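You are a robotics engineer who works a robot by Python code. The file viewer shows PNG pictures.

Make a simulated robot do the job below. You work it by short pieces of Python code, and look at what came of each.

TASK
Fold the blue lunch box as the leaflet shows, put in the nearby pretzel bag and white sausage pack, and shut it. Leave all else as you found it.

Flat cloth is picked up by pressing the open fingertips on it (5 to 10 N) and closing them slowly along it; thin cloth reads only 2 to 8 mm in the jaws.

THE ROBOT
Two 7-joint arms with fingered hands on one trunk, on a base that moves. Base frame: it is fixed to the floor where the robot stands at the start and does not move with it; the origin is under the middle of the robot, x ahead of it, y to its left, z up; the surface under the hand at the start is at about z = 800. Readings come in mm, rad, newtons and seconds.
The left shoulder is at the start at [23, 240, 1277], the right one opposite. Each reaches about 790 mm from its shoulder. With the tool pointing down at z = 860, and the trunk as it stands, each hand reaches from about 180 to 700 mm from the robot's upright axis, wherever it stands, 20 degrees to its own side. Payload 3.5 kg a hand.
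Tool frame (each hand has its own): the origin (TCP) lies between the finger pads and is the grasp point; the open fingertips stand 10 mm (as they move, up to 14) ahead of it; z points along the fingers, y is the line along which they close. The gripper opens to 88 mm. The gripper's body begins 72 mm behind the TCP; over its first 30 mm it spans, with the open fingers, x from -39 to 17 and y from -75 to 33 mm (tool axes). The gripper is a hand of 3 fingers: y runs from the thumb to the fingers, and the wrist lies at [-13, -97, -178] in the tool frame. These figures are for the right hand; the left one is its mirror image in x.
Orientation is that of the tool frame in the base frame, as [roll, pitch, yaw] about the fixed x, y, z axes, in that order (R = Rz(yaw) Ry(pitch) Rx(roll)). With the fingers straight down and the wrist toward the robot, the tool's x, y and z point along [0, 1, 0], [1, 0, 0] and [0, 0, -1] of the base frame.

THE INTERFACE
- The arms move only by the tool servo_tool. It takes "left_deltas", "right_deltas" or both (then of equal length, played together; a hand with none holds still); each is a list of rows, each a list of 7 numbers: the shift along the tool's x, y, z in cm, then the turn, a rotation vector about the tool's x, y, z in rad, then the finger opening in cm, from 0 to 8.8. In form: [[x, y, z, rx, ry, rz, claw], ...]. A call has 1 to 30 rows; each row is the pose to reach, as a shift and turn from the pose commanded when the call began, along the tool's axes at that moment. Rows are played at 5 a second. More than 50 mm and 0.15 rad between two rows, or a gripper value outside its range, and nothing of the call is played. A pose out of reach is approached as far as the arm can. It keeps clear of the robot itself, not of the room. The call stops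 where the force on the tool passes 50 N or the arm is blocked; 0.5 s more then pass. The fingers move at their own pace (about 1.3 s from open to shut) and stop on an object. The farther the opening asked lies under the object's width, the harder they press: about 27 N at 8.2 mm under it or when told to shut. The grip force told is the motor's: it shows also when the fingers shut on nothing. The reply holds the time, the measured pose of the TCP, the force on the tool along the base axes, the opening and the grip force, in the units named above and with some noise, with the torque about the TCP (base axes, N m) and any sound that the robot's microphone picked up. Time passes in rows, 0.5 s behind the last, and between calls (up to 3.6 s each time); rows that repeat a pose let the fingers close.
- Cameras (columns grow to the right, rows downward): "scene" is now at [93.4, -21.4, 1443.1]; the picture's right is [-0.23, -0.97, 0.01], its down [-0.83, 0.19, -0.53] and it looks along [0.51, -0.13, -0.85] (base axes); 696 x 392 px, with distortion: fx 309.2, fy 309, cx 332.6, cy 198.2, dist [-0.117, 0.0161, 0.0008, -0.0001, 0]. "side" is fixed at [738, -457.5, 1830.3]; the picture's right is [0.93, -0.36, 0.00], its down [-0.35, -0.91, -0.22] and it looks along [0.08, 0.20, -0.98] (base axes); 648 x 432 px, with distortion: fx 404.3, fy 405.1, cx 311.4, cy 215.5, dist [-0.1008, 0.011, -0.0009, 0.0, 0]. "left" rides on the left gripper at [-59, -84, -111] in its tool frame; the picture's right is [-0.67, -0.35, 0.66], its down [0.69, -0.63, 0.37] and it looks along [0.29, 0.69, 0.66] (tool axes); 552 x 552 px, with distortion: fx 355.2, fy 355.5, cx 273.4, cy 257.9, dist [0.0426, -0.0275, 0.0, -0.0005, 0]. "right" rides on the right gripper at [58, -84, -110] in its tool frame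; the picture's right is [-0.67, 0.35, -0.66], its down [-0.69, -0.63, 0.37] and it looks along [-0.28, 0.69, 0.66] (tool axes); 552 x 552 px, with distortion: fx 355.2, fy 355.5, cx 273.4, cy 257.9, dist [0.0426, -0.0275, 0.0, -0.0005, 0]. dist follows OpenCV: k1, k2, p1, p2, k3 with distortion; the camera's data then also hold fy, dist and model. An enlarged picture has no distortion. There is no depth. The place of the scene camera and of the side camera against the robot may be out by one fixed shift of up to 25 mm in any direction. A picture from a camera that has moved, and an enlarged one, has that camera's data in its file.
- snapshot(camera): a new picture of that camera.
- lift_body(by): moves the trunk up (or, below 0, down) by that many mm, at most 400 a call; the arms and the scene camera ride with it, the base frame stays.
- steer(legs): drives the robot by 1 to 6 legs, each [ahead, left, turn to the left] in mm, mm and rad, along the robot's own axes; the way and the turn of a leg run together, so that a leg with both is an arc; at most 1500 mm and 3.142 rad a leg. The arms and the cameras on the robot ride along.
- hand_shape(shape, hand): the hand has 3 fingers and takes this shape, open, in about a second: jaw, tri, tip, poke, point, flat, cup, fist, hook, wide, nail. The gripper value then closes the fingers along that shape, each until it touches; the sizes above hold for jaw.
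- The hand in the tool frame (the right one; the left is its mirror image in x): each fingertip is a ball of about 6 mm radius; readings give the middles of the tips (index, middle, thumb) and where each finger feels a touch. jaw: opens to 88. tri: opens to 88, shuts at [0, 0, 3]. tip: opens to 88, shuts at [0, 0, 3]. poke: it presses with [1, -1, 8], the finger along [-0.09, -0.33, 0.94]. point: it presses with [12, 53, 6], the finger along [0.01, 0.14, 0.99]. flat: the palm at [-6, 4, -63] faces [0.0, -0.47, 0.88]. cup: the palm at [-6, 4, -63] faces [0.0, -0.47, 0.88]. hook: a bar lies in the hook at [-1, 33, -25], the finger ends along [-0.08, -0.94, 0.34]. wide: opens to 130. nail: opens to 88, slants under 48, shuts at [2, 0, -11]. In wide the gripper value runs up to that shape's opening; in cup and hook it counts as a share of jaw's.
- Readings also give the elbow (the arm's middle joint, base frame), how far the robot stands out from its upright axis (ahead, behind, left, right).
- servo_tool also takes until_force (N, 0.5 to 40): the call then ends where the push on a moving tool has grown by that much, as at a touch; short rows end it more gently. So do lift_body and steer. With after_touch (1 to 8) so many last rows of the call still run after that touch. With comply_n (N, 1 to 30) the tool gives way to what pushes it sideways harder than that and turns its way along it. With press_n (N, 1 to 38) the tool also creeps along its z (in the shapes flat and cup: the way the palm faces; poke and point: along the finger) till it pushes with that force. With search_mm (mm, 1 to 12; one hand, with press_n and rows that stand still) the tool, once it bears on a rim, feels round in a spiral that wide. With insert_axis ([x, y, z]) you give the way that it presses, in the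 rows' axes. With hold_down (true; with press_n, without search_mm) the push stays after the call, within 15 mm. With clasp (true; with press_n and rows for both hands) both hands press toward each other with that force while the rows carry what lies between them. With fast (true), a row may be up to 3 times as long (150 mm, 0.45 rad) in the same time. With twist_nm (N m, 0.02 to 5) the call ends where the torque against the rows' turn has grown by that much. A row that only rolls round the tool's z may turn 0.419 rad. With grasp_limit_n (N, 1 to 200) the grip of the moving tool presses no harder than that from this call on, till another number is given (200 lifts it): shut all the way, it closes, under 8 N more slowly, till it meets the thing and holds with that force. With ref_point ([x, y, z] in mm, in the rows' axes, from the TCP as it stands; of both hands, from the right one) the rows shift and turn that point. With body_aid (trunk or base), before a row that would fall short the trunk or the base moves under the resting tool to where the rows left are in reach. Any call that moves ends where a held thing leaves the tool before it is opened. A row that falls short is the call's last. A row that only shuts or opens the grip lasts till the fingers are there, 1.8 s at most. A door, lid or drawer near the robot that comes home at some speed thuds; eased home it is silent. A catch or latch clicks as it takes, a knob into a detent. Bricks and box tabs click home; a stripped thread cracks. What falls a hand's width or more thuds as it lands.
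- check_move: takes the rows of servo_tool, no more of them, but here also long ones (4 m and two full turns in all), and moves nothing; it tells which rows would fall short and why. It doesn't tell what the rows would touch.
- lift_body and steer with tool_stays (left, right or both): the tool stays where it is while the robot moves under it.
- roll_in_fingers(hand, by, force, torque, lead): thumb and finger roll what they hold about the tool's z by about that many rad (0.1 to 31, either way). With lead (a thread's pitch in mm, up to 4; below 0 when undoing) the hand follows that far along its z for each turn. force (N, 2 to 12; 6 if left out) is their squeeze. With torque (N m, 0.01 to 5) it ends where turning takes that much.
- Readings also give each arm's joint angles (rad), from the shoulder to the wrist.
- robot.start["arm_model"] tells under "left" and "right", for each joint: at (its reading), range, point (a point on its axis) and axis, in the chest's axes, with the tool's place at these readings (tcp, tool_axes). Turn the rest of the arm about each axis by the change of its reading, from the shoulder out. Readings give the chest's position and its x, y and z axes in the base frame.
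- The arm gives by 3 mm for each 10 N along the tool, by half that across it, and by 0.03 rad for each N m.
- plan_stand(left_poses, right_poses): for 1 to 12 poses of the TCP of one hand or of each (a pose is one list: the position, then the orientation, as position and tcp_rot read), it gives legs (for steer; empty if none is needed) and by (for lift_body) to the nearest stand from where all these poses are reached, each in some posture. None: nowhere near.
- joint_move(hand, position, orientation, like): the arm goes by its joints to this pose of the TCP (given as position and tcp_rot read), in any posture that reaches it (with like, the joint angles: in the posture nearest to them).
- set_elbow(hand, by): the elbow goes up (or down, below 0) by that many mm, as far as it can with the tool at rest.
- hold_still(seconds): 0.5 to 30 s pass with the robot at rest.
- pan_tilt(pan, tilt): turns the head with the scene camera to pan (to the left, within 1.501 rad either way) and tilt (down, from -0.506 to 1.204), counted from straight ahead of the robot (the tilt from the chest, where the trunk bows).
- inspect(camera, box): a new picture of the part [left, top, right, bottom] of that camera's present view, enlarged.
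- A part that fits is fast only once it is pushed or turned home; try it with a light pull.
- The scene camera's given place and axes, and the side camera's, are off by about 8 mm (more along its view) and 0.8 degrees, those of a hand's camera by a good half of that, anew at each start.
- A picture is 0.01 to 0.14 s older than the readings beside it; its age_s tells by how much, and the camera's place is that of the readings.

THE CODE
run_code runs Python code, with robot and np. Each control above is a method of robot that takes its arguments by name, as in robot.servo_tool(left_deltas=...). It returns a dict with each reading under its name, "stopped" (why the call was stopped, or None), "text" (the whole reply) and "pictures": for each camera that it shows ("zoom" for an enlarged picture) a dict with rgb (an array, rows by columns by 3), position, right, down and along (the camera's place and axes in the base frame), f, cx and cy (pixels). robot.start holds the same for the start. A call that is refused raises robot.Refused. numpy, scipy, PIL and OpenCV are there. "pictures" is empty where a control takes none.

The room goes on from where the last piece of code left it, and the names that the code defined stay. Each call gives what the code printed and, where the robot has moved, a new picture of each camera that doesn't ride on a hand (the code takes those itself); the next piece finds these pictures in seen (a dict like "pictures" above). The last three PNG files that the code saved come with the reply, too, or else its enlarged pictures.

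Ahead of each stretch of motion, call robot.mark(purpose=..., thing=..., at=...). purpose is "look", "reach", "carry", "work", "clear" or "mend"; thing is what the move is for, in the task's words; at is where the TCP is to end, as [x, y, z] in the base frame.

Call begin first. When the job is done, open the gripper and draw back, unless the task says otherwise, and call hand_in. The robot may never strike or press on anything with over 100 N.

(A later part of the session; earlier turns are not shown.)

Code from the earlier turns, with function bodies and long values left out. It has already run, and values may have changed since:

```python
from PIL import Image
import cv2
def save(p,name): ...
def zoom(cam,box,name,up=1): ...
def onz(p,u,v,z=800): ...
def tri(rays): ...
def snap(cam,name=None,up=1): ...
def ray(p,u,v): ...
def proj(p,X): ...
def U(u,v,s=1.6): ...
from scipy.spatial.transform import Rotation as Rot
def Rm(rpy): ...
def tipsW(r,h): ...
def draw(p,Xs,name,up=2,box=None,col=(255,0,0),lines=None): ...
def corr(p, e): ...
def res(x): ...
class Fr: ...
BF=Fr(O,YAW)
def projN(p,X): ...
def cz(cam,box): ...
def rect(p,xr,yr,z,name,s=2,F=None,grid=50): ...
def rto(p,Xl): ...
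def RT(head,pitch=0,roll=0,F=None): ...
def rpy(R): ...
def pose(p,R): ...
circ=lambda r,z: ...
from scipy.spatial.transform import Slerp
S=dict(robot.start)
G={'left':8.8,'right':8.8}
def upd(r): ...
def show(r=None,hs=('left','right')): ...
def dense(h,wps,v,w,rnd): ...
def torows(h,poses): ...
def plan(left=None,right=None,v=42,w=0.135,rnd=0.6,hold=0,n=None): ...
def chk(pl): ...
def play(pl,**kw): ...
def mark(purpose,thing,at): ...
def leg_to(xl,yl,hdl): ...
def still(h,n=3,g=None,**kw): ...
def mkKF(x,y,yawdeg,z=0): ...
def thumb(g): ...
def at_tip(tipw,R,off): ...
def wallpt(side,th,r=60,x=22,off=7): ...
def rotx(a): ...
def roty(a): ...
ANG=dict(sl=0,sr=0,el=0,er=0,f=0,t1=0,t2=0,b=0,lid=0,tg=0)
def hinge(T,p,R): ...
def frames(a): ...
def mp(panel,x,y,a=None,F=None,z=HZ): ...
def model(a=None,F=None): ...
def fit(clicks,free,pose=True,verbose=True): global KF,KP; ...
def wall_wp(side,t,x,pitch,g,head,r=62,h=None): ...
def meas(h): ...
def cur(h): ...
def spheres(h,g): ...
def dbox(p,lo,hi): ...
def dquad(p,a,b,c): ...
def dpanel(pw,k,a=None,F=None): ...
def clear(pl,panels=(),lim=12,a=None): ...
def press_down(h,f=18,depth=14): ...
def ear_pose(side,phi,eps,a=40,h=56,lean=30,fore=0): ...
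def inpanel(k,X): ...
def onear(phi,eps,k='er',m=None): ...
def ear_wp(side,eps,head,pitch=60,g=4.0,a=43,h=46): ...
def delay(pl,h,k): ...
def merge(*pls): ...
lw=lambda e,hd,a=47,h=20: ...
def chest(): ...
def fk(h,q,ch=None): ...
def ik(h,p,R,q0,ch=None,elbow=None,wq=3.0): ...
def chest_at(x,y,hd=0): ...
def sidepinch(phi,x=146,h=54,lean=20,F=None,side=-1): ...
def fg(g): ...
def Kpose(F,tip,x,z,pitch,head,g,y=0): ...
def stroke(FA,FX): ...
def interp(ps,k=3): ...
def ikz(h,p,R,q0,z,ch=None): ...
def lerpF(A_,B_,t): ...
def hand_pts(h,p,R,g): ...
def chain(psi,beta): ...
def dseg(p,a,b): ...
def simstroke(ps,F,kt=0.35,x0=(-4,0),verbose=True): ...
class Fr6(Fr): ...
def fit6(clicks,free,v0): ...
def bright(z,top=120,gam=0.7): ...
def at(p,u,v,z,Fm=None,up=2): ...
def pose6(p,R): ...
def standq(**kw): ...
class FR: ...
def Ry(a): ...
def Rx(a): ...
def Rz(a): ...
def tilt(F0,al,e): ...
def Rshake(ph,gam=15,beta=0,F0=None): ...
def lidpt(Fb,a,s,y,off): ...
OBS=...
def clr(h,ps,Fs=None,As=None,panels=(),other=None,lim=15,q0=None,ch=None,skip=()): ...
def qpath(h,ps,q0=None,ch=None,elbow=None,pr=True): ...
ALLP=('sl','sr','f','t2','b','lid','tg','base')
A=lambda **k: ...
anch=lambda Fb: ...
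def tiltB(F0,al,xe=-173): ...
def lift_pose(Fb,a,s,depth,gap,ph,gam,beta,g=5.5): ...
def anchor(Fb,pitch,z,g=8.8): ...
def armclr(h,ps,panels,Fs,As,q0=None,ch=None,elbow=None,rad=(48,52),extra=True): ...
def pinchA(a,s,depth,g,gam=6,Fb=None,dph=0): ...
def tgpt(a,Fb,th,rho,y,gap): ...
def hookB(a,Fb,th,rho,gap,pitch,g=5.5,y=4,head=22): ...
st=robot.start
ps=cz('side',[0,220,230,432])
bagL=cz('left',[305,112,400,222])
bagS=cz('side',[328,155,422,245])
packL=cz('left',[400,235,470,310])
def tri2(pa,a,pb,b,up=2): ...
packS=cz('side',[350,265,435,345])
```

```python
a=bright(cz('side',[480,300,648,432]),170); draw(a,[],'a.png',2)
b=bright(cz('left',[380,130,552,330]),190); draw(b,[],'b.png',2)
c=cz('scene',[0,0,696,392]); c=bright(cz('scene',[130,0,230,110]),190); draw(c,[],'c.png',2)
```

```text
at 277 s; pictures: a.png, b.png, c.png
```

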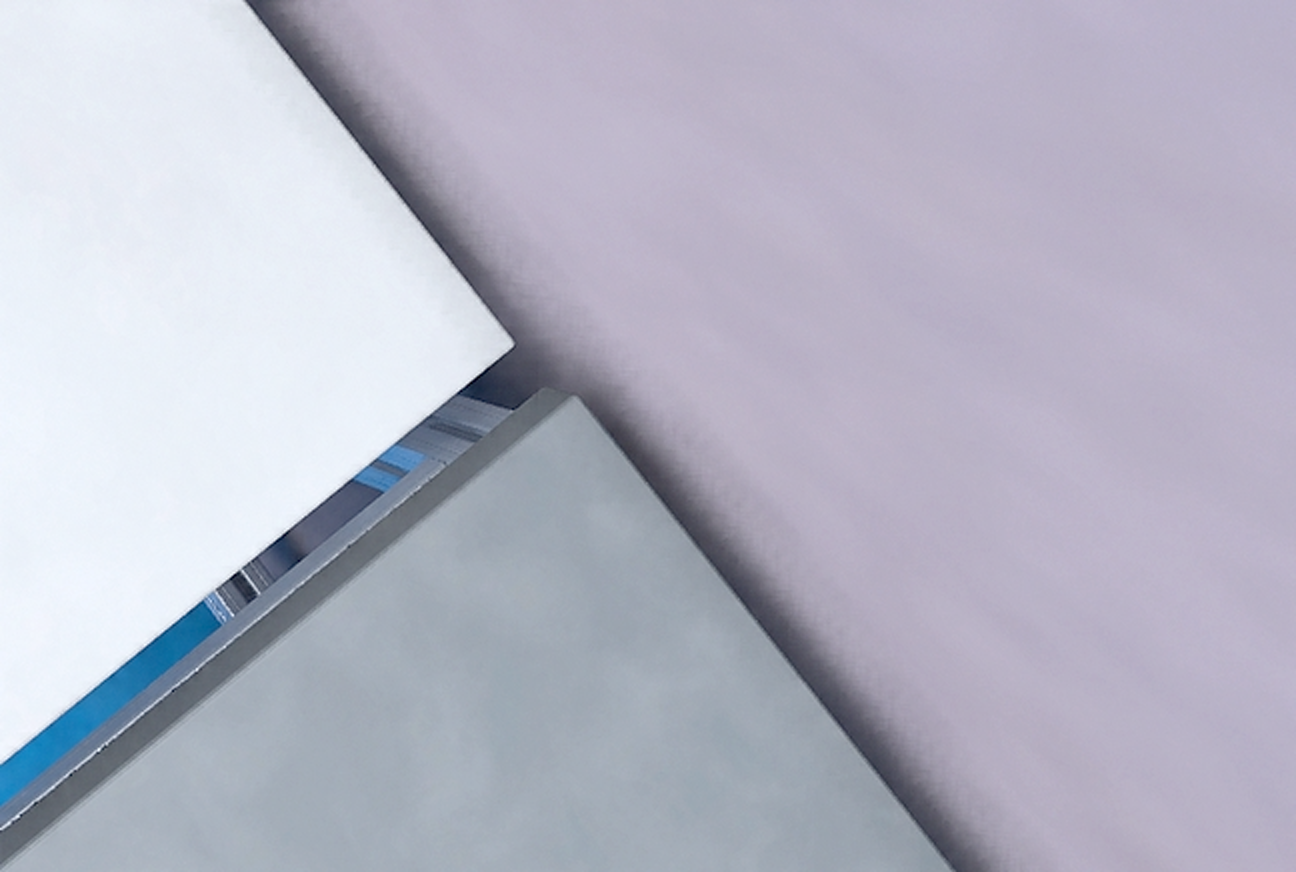

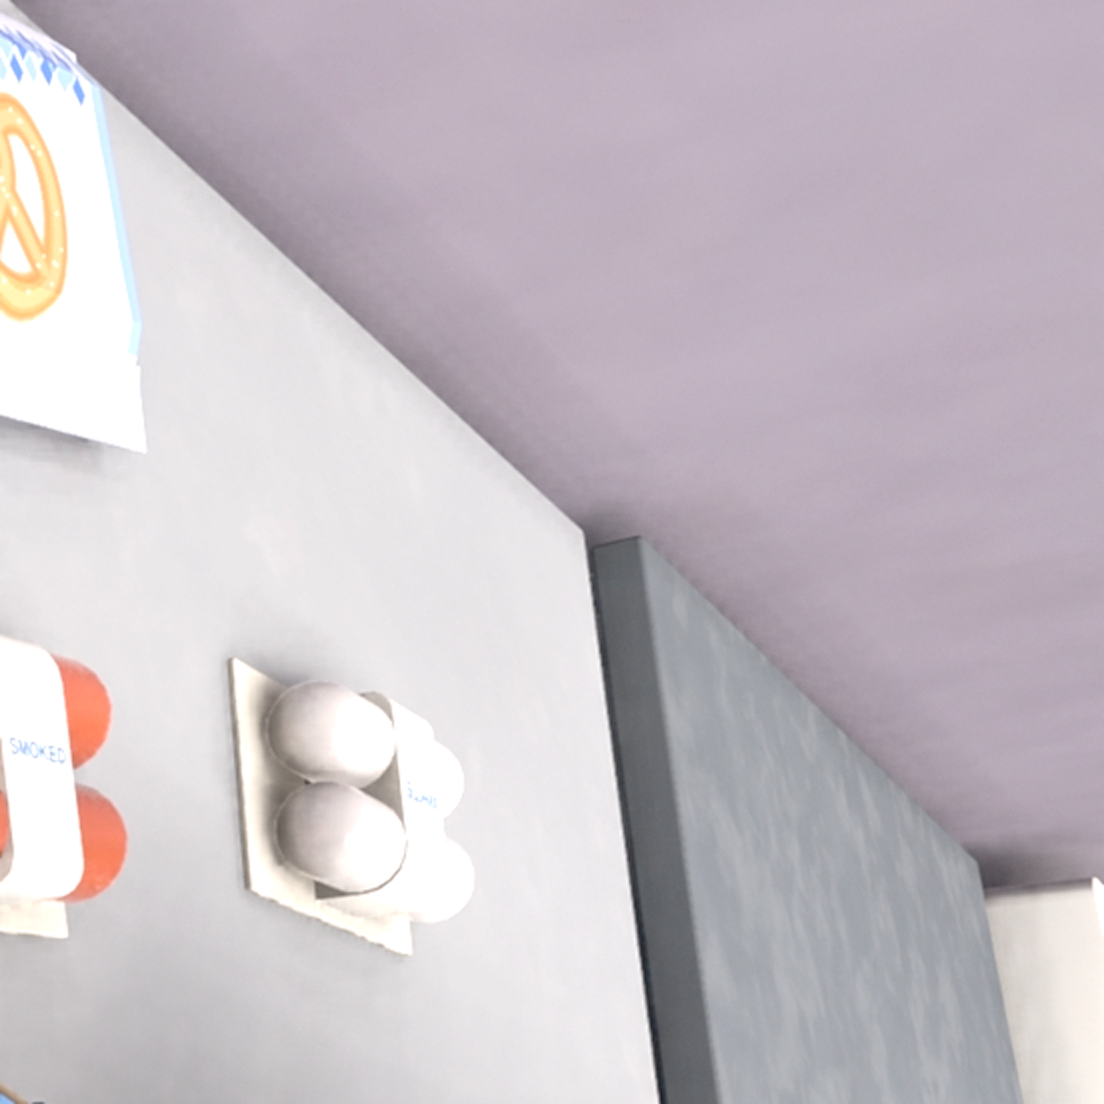

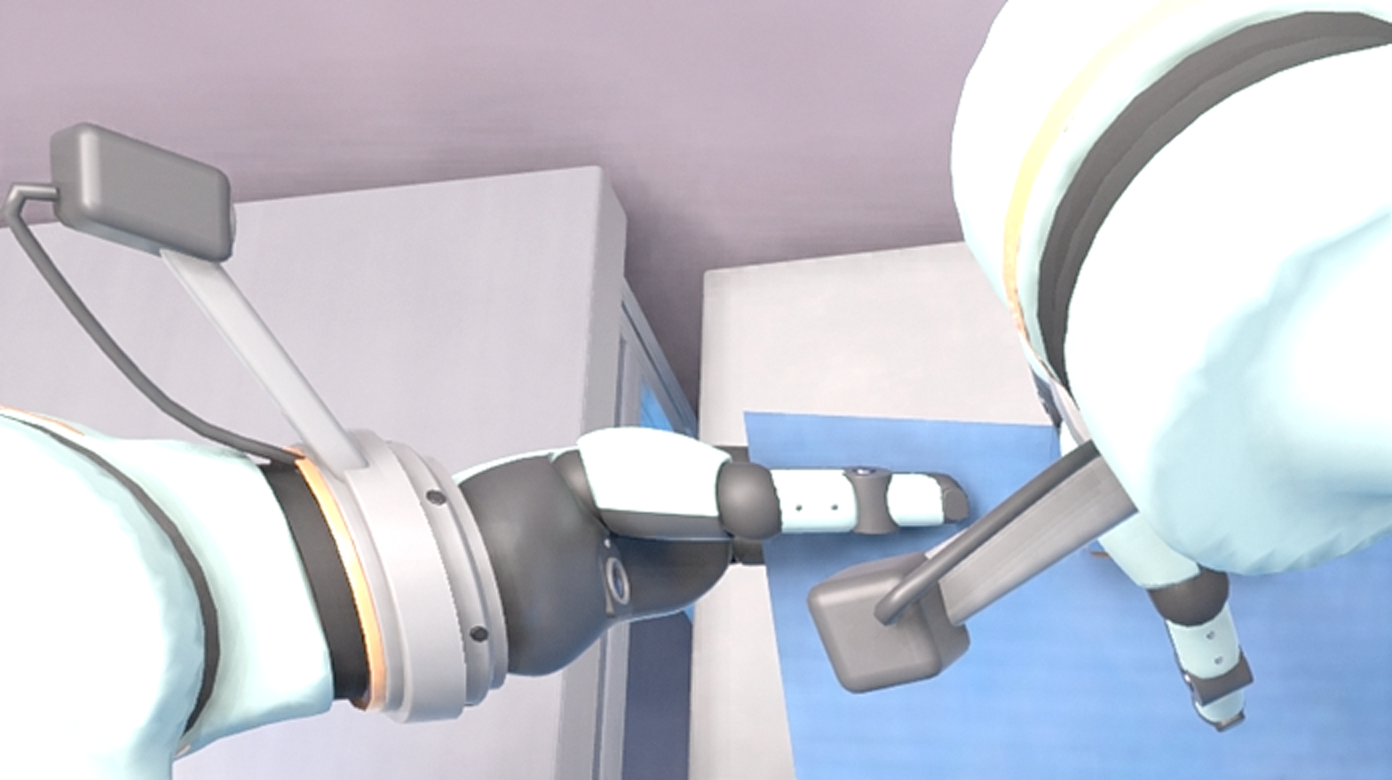

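```python
a=bright(cz('side',[502,378,534,404]),150); draw(a,[],'a.png',2,lines=[[BF.w((x,y,-801)) for y in (-1700,-900)] for x in (500,525,550,575,600)])
b=bright(cz('side',[245,62,290,98]),150); draw(b,[],'b.png',2,lines=[[BF.w((x,y,-801)) for y in (400,900)] for x in (500,525,550,575,600)])
```

```text
at 277 s; pictures: a.png, b.png
```

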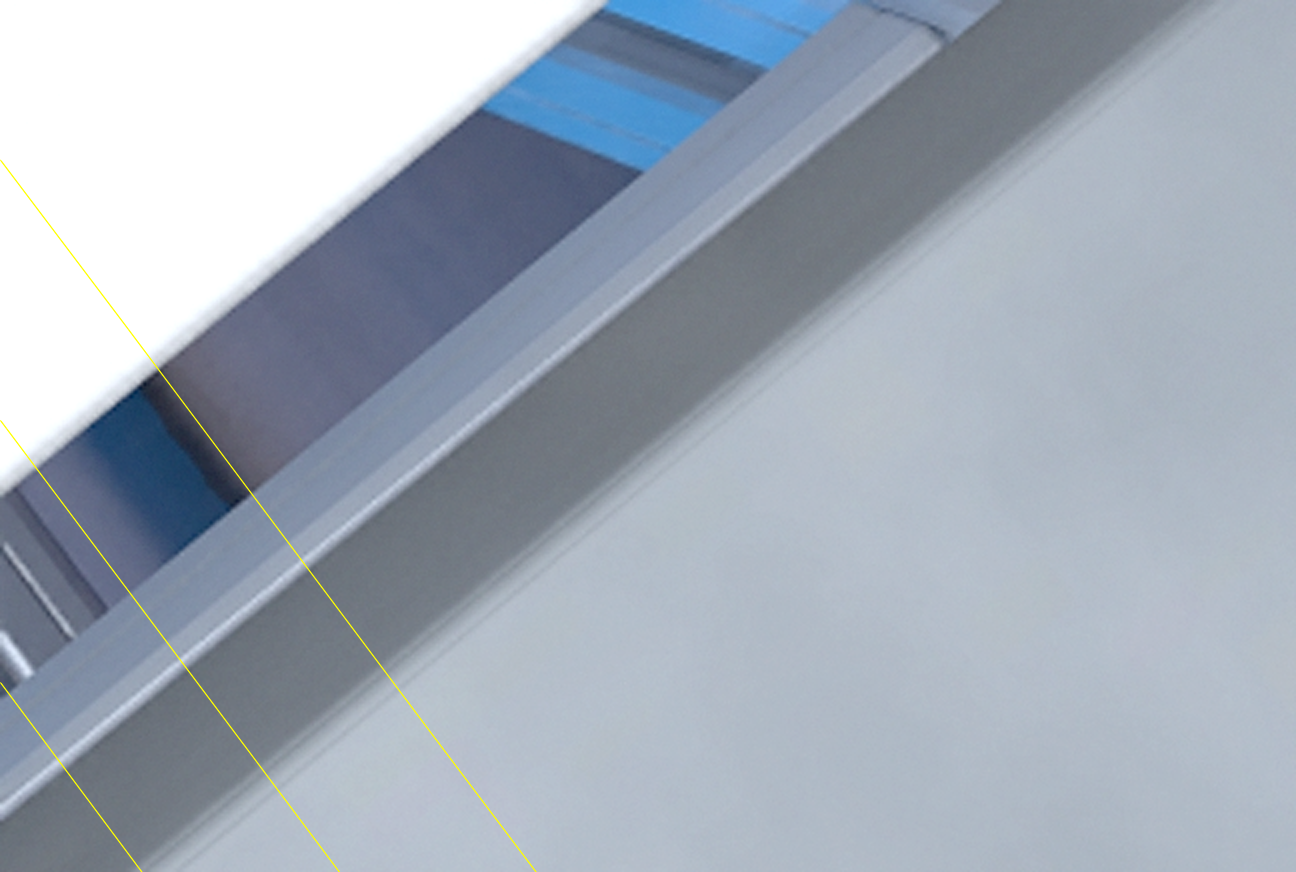

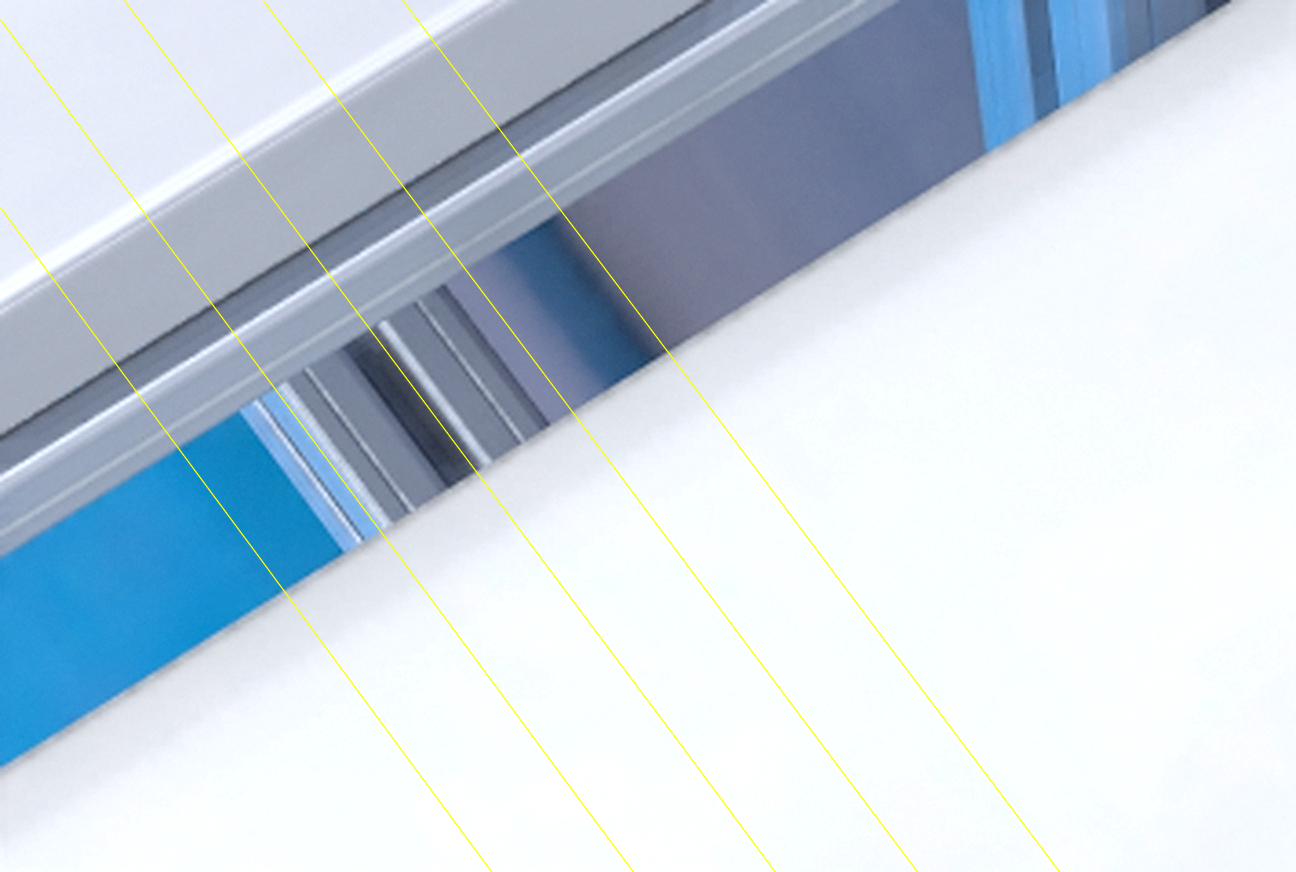

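```python
pR,RR=meas('right'); pL,RL=meas('left')
Fg=mkKF(-240,64,-12.5)
WR=[(pR+BF.R@np.array([2,0,22]),RR,5.5,11),(pR+BF.R@np.array([-10,0,55]),RR,5.5,22),(Fg.w((120,-5,200)),RT(12,6,F=Fg),4.5),(Fg.w((3,0,125)),RT(5,2,F=Fg),4.0)]
plR=plan(right=WR,v=42); n=len(plR['right'])
parkL=(BF.w((-110,345,225)),RT(5,15),5.0)
G0=G['left']; G['left']=4.0
WL=[(pL-RL[:,2]*70,RL,5.0,26),(BF.w((20,230,225)),Slerp([0,1],Rot.from_matrix([RL,parkL[1]]))(0.45).as_matrix(),5.0),parkL]
plL=plan(left=WL,v=42); G['left']=G0
pl=merge({'left':[(pL,RL,0.0)]*3+[(pL,RL,4.0)]*3+plL['left']},plR)
print(len(pl['left']),n,chk(pl))
clr('left',pl['left'][5:],Fg,A(b=47,lid=5,tg=82),('lid','tg'),other=pl['right'][5:],lim=14)
clr('right',pl['right'][4:n],Fg,A(b=47,lid=5,tg=82),ALLP,lim=14)
qs=qpath('left',pl['left'][6::3]+pl['left'][-1:]); qs=qpath('right',pl['right'][:n:3]+pl['right'][-1:])
```

```text
23 12 right hand would fall short: row 11, 12, 13, 14, 15, 16, 17, 18, 19, 20, 21, 22, 23 (row 11: the arm would meet the robot's body; short by 37.0 mm and 0.035 rad; the last pose is in reach with the trunk moved by -50.0 mm; with body_aid the robot looks for a place from which the rows are in reach)
left fingertips at the last pose, as now bent (base frame): [[342.0, 218.0, 1023.0], [337.0, 230.0, 1024.0], [332.0, 219.0, 1022.0]]
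right fingertips at the last pose, as now bent (base frame): [[312.0, -75.0, 923.0], [314.0, -89.0, 924.0], [246.0, -88.0, 922.0]]
left 18 near: {'mcp-lid': (6.3, 0)}
right 8 near: {}
0 [ 0.76  0.46 -0.16  1.3   1.78 -1.3   1.5 ] err 0.0 elbow [-248.  301.  184.] wrist [ 27. 247. 245.]
1 [ 0.74  0.58 -0.1   1.3   1.88 -1.41  1.46] err 0.0 elbow [-257.  338.  197.] wrist [ 21. 311. 264.]
2 [ 0.65  0.78 -0.09  1.59  1.79 -1.52  1.49] err 0.0 elbow [-287.  392.  217.] wrist [-27. 337. 327.]
3 [ 0.54  0.96 -0.03  1.86  1.7  -1.61  1.47] err 0.0 elbow [-326.  436.  238.] wrist [-87. 347. 371.]
4 [ 0.31  1.06  0.13  2.14  1.55 -1.66  1.37] err 0.0 elbow [-383.  463.  244.] wrist [-161.  346.  383.]
5 [ 0.02  1.02  0.37  2.39  1.34 -1.69  1.15] err 0.0 elbow [-452.  466.  227.] wrist [-237.  345.  375.]
6 [-0.03  1.    0.41  2.42  1.3  -1.67  1.09] err 0.0 elbow [-466.  464.  223.] wrist [-250.  346.  372.]
0 [ 1.47  0.55 -1.22  1.7   1.14 -1.58  1.76] err 0.0 elbow [-152. -324.  358.] wrist [-82. -46. 361.]
1 [ 1.54  0.58 -1.19  1.76  1.26 -1.67  1.81] err 0.0 elbow [-151. -326.  384.] wrist [-97. -44. 402.]
2 [ 1.7   0.47 -1.39  1.98  1.5  -2.    2.49] err 0.0 elbow [-146. -278.  416.] wrist [-198.    2.  379.]
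3 [ 2.23  0.14 -1.82  2.04  1.69 -1.59  3.  ] err 0.1 elbow [-201. -143.  525.] wrist [-295.   45.  330.]
4 [ 2.85 -0.25 -2.    1.99  1.82 -0.82  3.  ] err 0.0 elbow [-361.  -25.  572.] wrist [-341.   64.  299.]
at 277 s; pictures: scene, side
```

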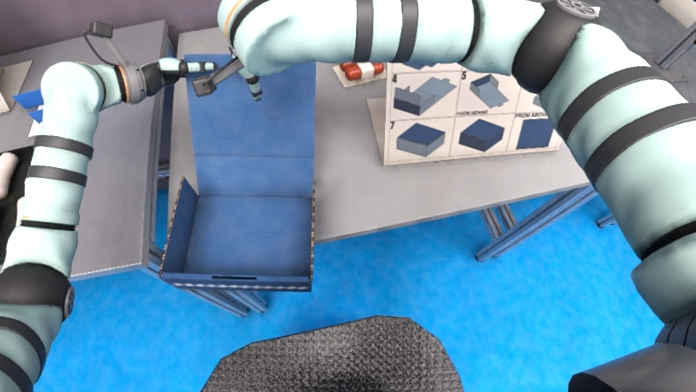

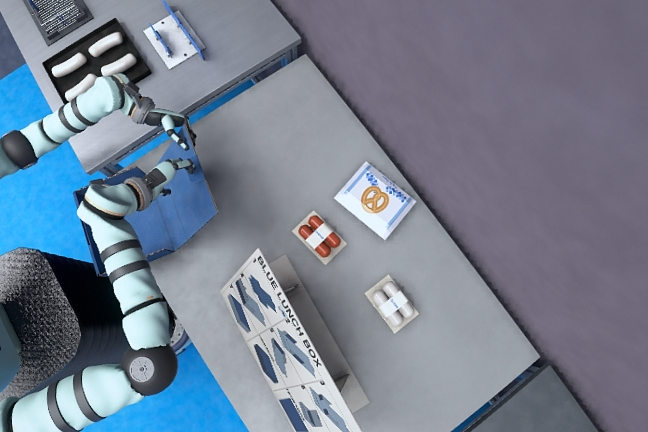

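```python
WR=[(pR+BF.R@np.array([2,0,22]),RR,5.5,11),(pR+BF.R@np.array([-10,0,55]),RR,5.5,22),(Fg.w((190,-75,205)),RT(55,5,F=Fg),4.5),(Fg.w((108,-113,112)),RT(90,2,F=Fg),4.0)]
plR=plan(right=WR,v=42); n=len(plR['right'])
parkL=(BF.w((-85,345,215)),RT(5,15),5.0)
G0=G['left']; G['left']=4.0
WL=[(pL-RL[:,2]*70,RL,5.0,26),(BF.w((20,235,220)),Slerp([0,1],Rot.from_matrix([RL,parkL[1]]))(0.45).as_matrix(),5.0),parkL]
plL=plan(left=WL,v=42,w=0.145); G['left']=G0
pl=merge({'left':[(pL,RL,0.0)]*3+[(pL,RL,4.0)]*3+plL['left']},plR)
t=chk(pl); print(len(pl['left']),n,t)
clr('right',pl['right'][4:n],Fg,A(b=47,lid=5,tg=82),ALLP,lim=14); armclr('right',pl['right'][:n],('lid',),Fg,A(b=47,lid=5,tg=82))
if 'every row' in t:
    mark('reach','blue lunch box: right side wall, to slide it back onto the table',WR[-1][0])
    r=play(pl); show(r)
    KF=Fg; KP=[-240,64,-12.5]; ANG.update(b=47,lid=4,tg=82)
    p1=cz('scene',[120,0,400,320]); draw(p1,[],'a.png',2,lines=model())
    p3=cz('side',[50,100,270,290]); draw(p3,[],'b.png',2,lines=model())
```

```text
22 14 every row is in reach
left fingertips at the last pose, as now bent (base frame): [[366.0, 224.0, 1013.0], [361.0, 236.0, 1014.0], [356.0, 224.0, 1012.0]]
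right fingertips at the last pose, as now bent (base frame): [[382.0, -161.0, 909.0], [396.0, -161.0, 910.0], [389.0, -228.0, 909.0]]
right 10 near: {}
right arm near: {}
 | left joints allow a turn about the tool's z of: [5.061, -0.873]
 | right joints allow a turn about the tool's z of: [1.396, -4.538]
left tcp [-85.3 347.5 217.3] y [0.96 0.08 0.26] z [ 0.26  0.02 -0.97] F [-0.5 -0.5  0. ] w 48.4 g 0.1 elbow [-456.  469.  242.]
   tips [[-54.4, 345.1, 222.5], [-55.7, 359.3, 222.0], [-115.3, 344.4, 206.5]] q [0.01, 1.07, 0.32, 2.34, 1.24, -1.57, 1.09]
right tcp [-155.5  -68.8  111.5] y [0.22 0.98 0.04] z [ 0.01  0.03 -1.  ] F [0.  0.  0.2] w 40.4 g 0.0 elbow [-220. -456.  311.]
   tips [[-154.8, -42.2, 110.0], [-140.7, -45.4, 109.9], [-161.5, -95.5, 108.8]] q [1.14, 0.94, -1.24, 2.21, 1.4, -0.98, 0.44]
t 281.9 robot [-514.4  -39.3] 0.2 chest [-508.  -36.  379.]
at 282 s; pictures: scene, side, a.png, b.png
```

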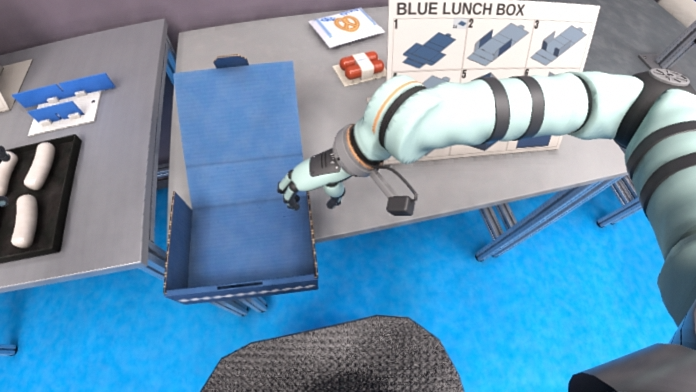

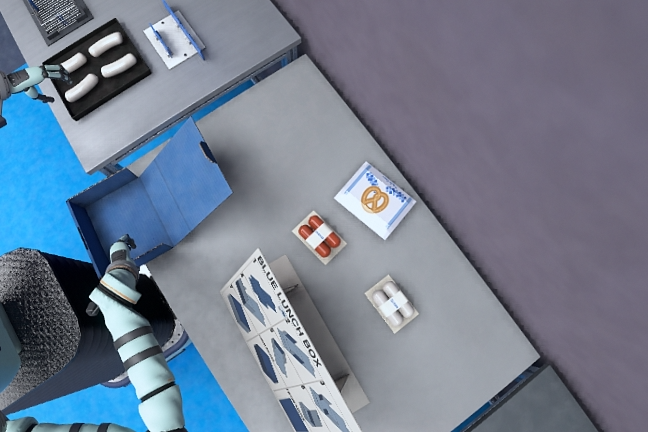

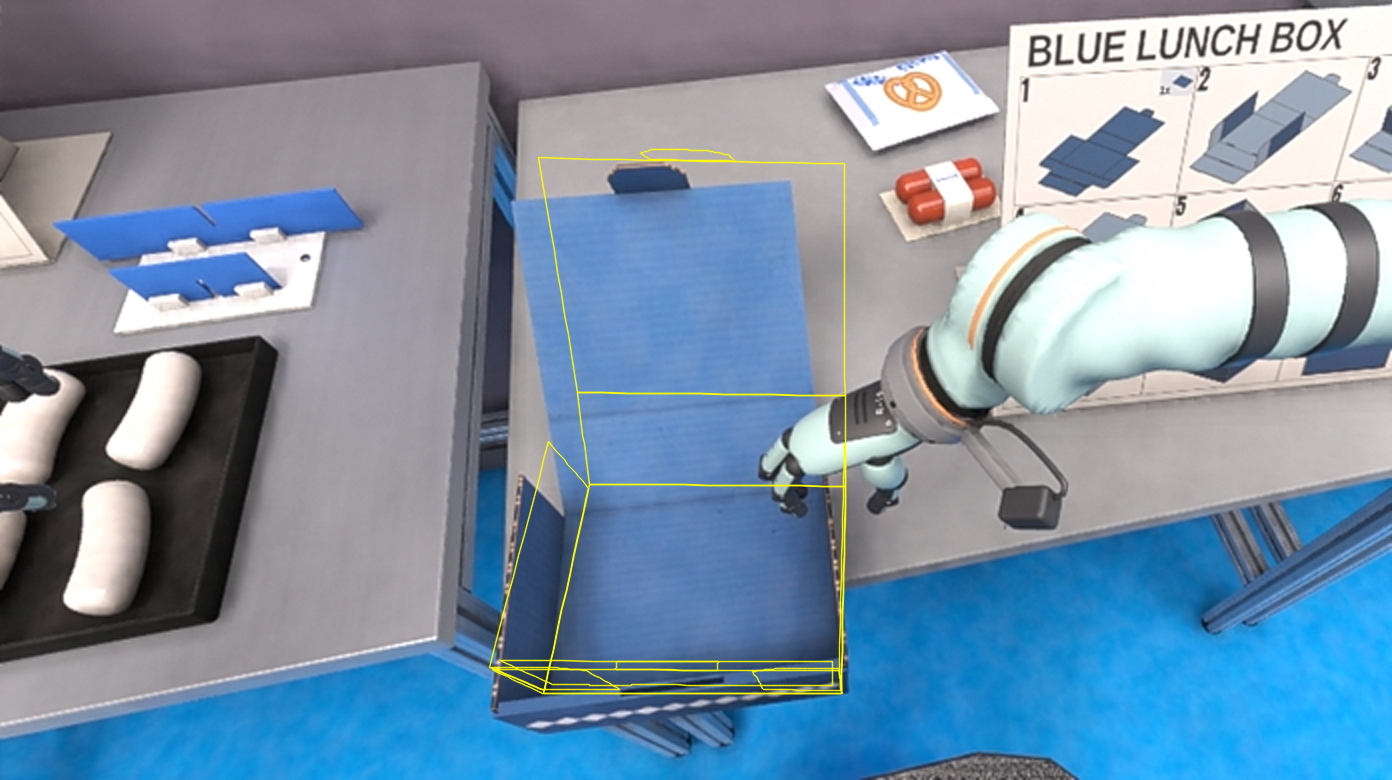

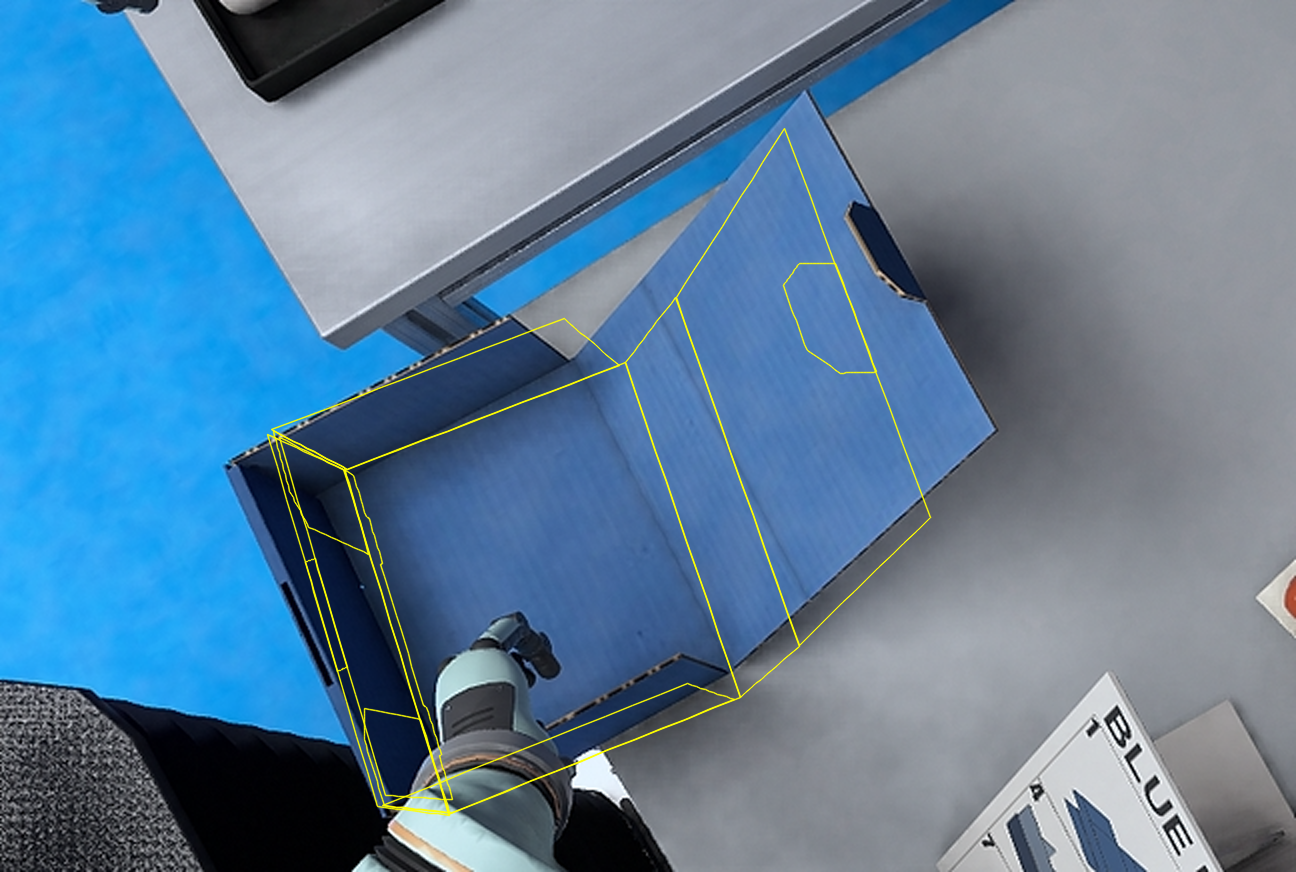

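```python
KP=[-252,62,-5]; ANG.update(b=36,lid=3,tg=80)
fit([(p3,2,[('lid',434,111.5,806,91),('lid',434,-111.5,996,430),('sl',173,189.5,513,317),('sr',173,-189.5,683,655),('f',-80.3,112.7,225,466),('base',177,-112,733,669),('base',173,112,570,361),('tg',470,18,845,218),('tg',470,-18,880,281),('tg',434.5,-31,926,302)]),
     (p1,2,[('lid',434,111.5,513,201),('lid',434,-111.5,790,181),('sl',173,189.5,520,477),('f',-80.3,112.7,493,713),('f',-80.3,-112.7,847,676),('tg',470,18,617,165),('tg',470,-18,668,162)])],['b','lid','tg','sl','sr'])
draw(p1,[],'a.png',2,lines=model()); draw(p3,[],'b.png',2,lines=model())
print(KF.l(meas('right')[0]))
```

```text
pose [-253.3   59.7   -4.9] {'sl': 88.6, 'sr': 88.5, 'el': 90.0, 'er': 90.0, 'f': 90.0, 't1': 88.0, 't2': 92.0, 'b': 25.9, 'lid': 13.9, 'tg': 71.4} 
res [ 0.1  0.4  0.   0.2 -2.8 -0.8 -1.3  0.5 -0.6 -0.7 -0.2 -0.1 -1.9 -0.4  0.7 -0.6 -1.1 -4.1  0.1  1.2 -0.3 -0.5  1.4 -0.3  1.1 -2.9  0.6 -0.5  0.8 -7.3  1.1
  0.6 -1.4  0.4]
[ 108.383 -119.709  111.5  ]
at 282 s; pictures: a.png, b.png
```

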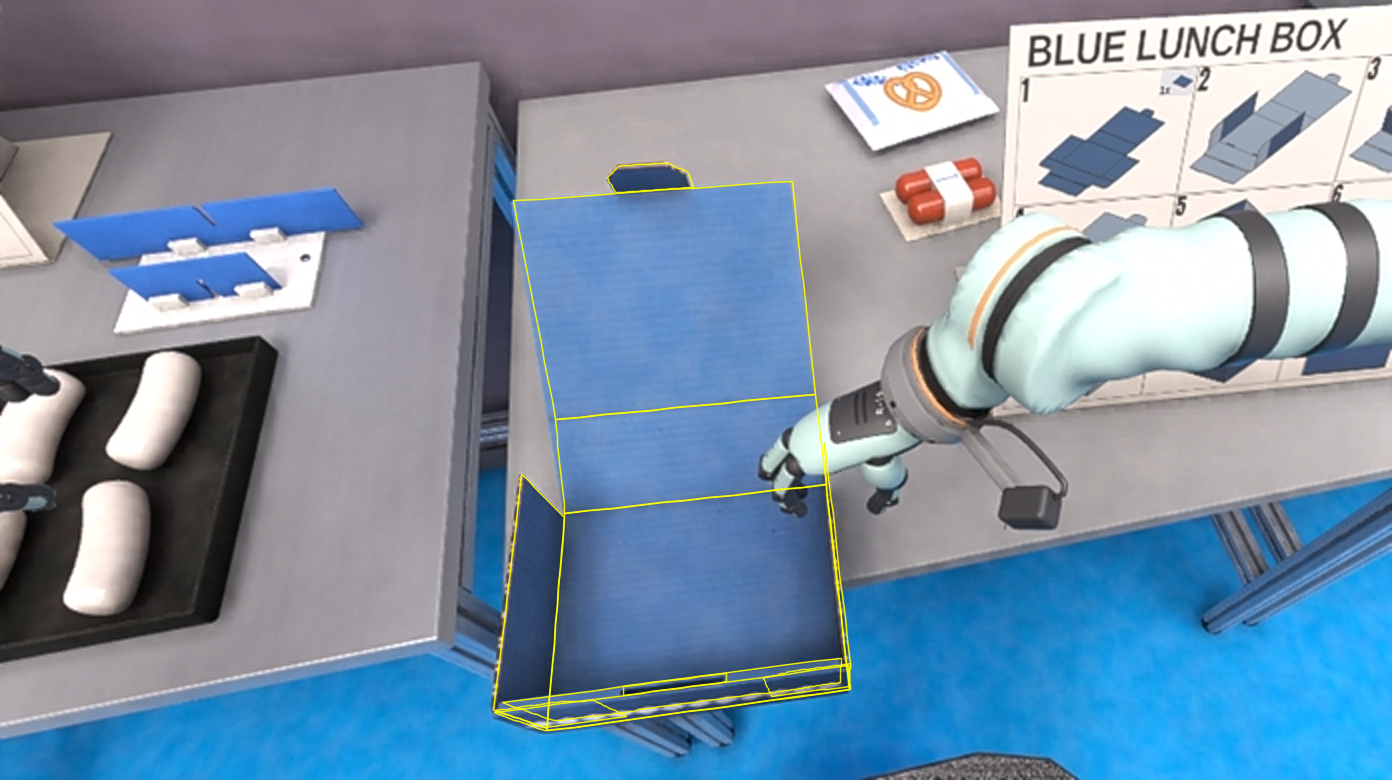

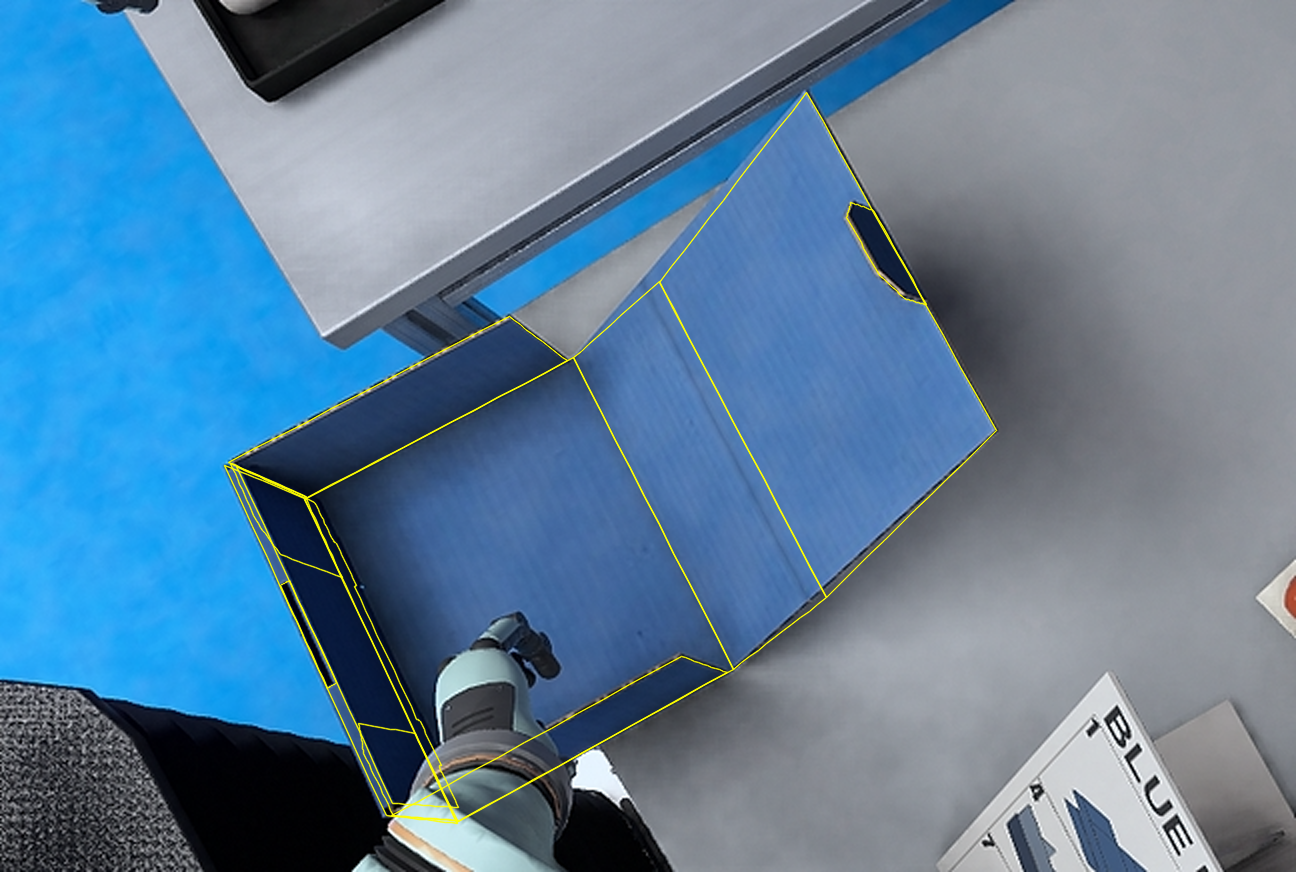

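```python
show()
ps_=cz('scene',[120,0,400,320]); pd_=cz('side',[50,100,270,290])
draw(ps_,[], 'a.png',2,lines=model(ANG,KF)) if True else None
draw(pd_,[], 'b.png',2,lines=model(ANG,KF))
pr_=robot.snapshot(camera='side')['pictures']['side']
Image.fromarray(cv2.resize(np.asarray(pr_['rgb']).astype(np.uint8),None,fx=2,fy=2,interpolation=cv2.INTER_CUBIC)).save('c.png')
print(ANG, OBS)
```

```text
left tcp [-85.3 347.5 217.3] y [0.96 0.08 0.26] z [ 0.26  0.02 -0.97] F [-0.5 -0.5  0. ] w 48.4 g 0.1 elbow [-456.  469.  242.]
   tips [[-54.4, 345.1, 222.5], [-55.7, 359.3, 222.0], [-115.3, 344.4, 206.5]] q [0.01, 1.07, 0.32, 2.34, 1.24, -1.57, 1.09]
right tcp [-155.5  -68.8  111.5] y [0.22 0.98 0.04] z [ 0.01  0.03 -1.  ] F [0.  0.  0.2] w 40.4 g 0.0 elbow [-220. -456.  311.]
   tips [[-154.8, -42.2, 110.0], [-140.7, -45.4, 109.9], [-161.5, -95.5, 108.8]] q [1.14, 0.94, -1.24, 2.21, 1.4, -0.98, 0.44]
t 281.9 robot [-514.4  -39.3] 0.2 chest [-508.  -36.  379.]
{'sl': np.float64(88.58712353046371), 'sr': np.float64(88.48682935497348), 'el': 90, 'er': 90, 'f': 90, 't1': 88, 't2': 92, 'b': np.float64(25.877638834682923), 'lid': np.float64(13.88516000782699), 'tg': np.float64(71.39321298207238)} {'table': ((-173, -800, -40), (525, 203, 0)), 'next': ((-173, 222, 10), (525, 1200, 53)), 'tray': ((-135, 372, 52), (122, 605, 94)), 'cards': ((163, 318, 52), (288, 595, 128)), 'smoked': ((195, -332, 0), (285, -198, 36)), 'leafbase': ((-48, -660, 0), (142, -236, 6))}
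at 282 s; pictures: a.png, b.png, c.png
```

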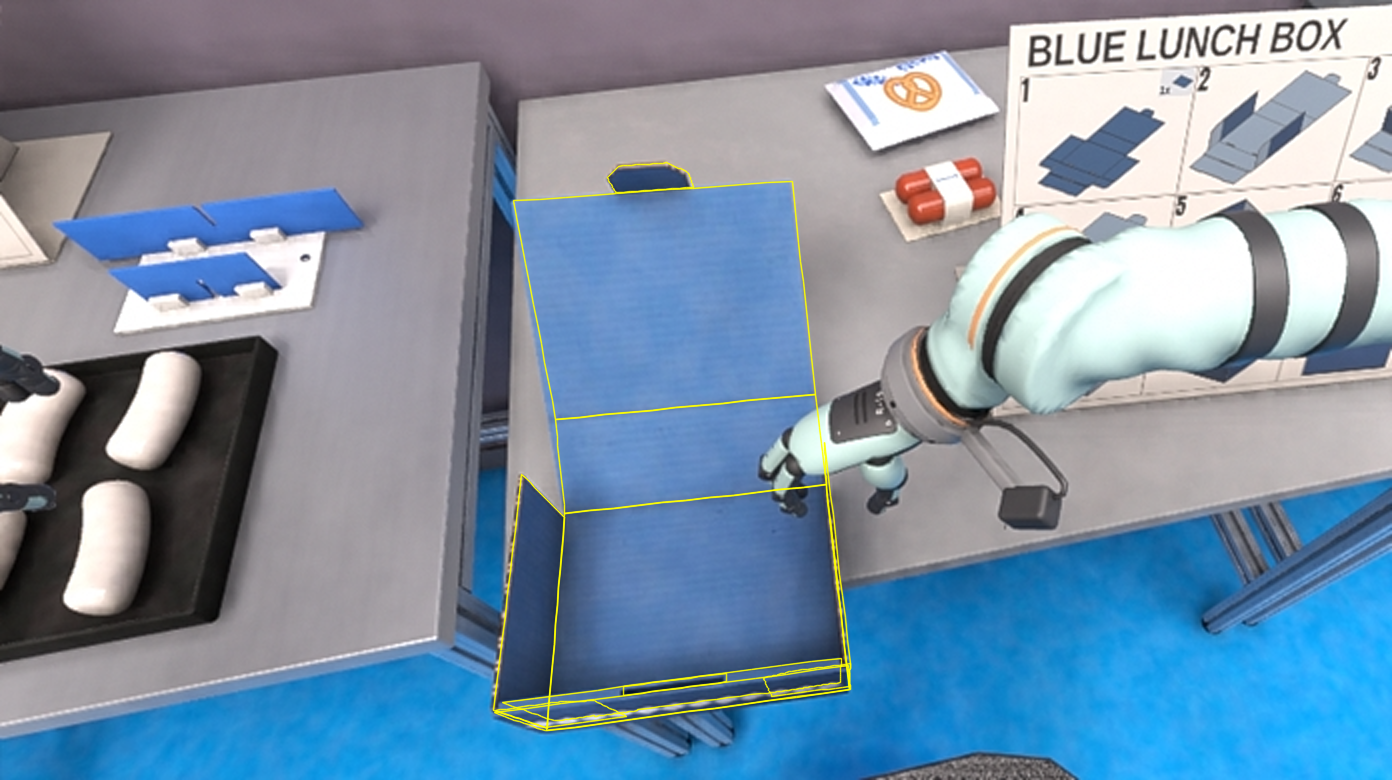

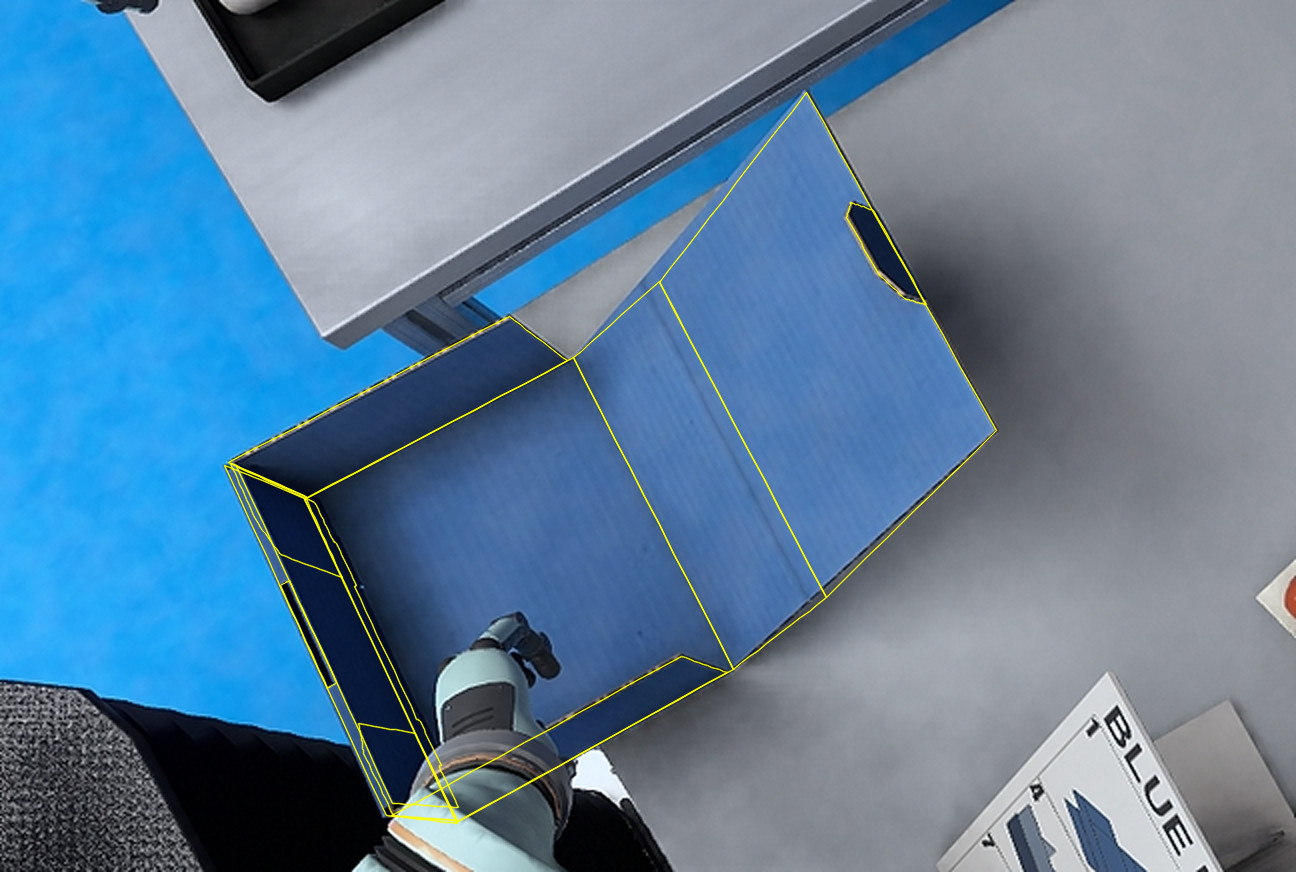

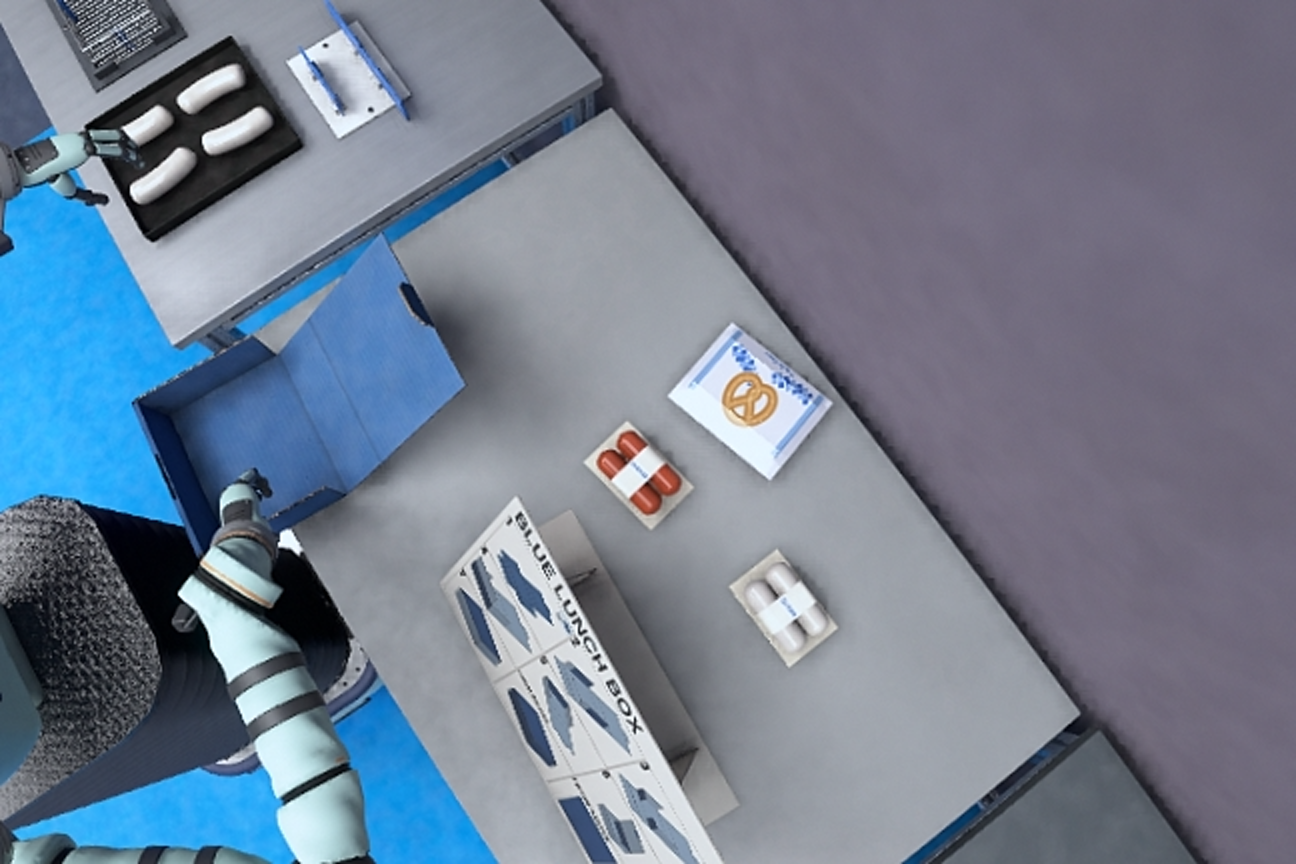

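```python
ANG.update(b=36.,lid=3.)
P1=KF.w((112,-113.5,52)); R1=RT(90,0,F=KF)
pl=plan(right=[(KF.w((111,-114,85)),R1,3.6),(P1,R1,3.0)],v=22)
print(chk(pl)); clr('right',pl['right'],KF,ANG,('sr','b','lid','f'))
KT=mkKF(-156,80,-3)
P2=KT.w((112,-113.5,52.5)); R2=RT(90,0,F=KT)
print(BF.l(P1),BF.l(P2))
ps=[(P1+(P2-P1)*t,R1 if t<.5 else R2,0) for t in np.linspace(0,1,5)]
qs=armclr('right',ps,(),KF,ANG); print(np.round(qs,2)); clr('right',ps,KF,ANG,(),lim=40)
```

```text
every row is in reach
right fingertips at the last pose, as now bent (base frame): [[381.0, -163.0, 850.0], [395.0, -161.0, 850.0], [395.0, -214.0, 851.0]]
right 4 near: {'idx-sr': (12.9, 3), 'mid-sr': (12.9, 3), 'thumb-sr': (13.3, 3)}
[-151.342  -62.912   52.   ] [-50.094 -39.206  52.5  ]
right arm near: {}
[[ 1.08  0.84 -1.31  2.03  1.44 -0.92  0.14]
 [ 1.11  0.8  -1.3   1.93  1.52 -0.91  0.05]
 [ 1.13  0.76 -1.28  1.8   1.65 -0.93 -0.09]
 [ 1.15  0.71 -1.26  1.69  1.73 -0.95 -0.18]
 [ 1.17  0.65 -1.24  1.56  1.8  -0.98 -0.27]]
right 5 near: {}
at 282 s; pictures: scene, side
```

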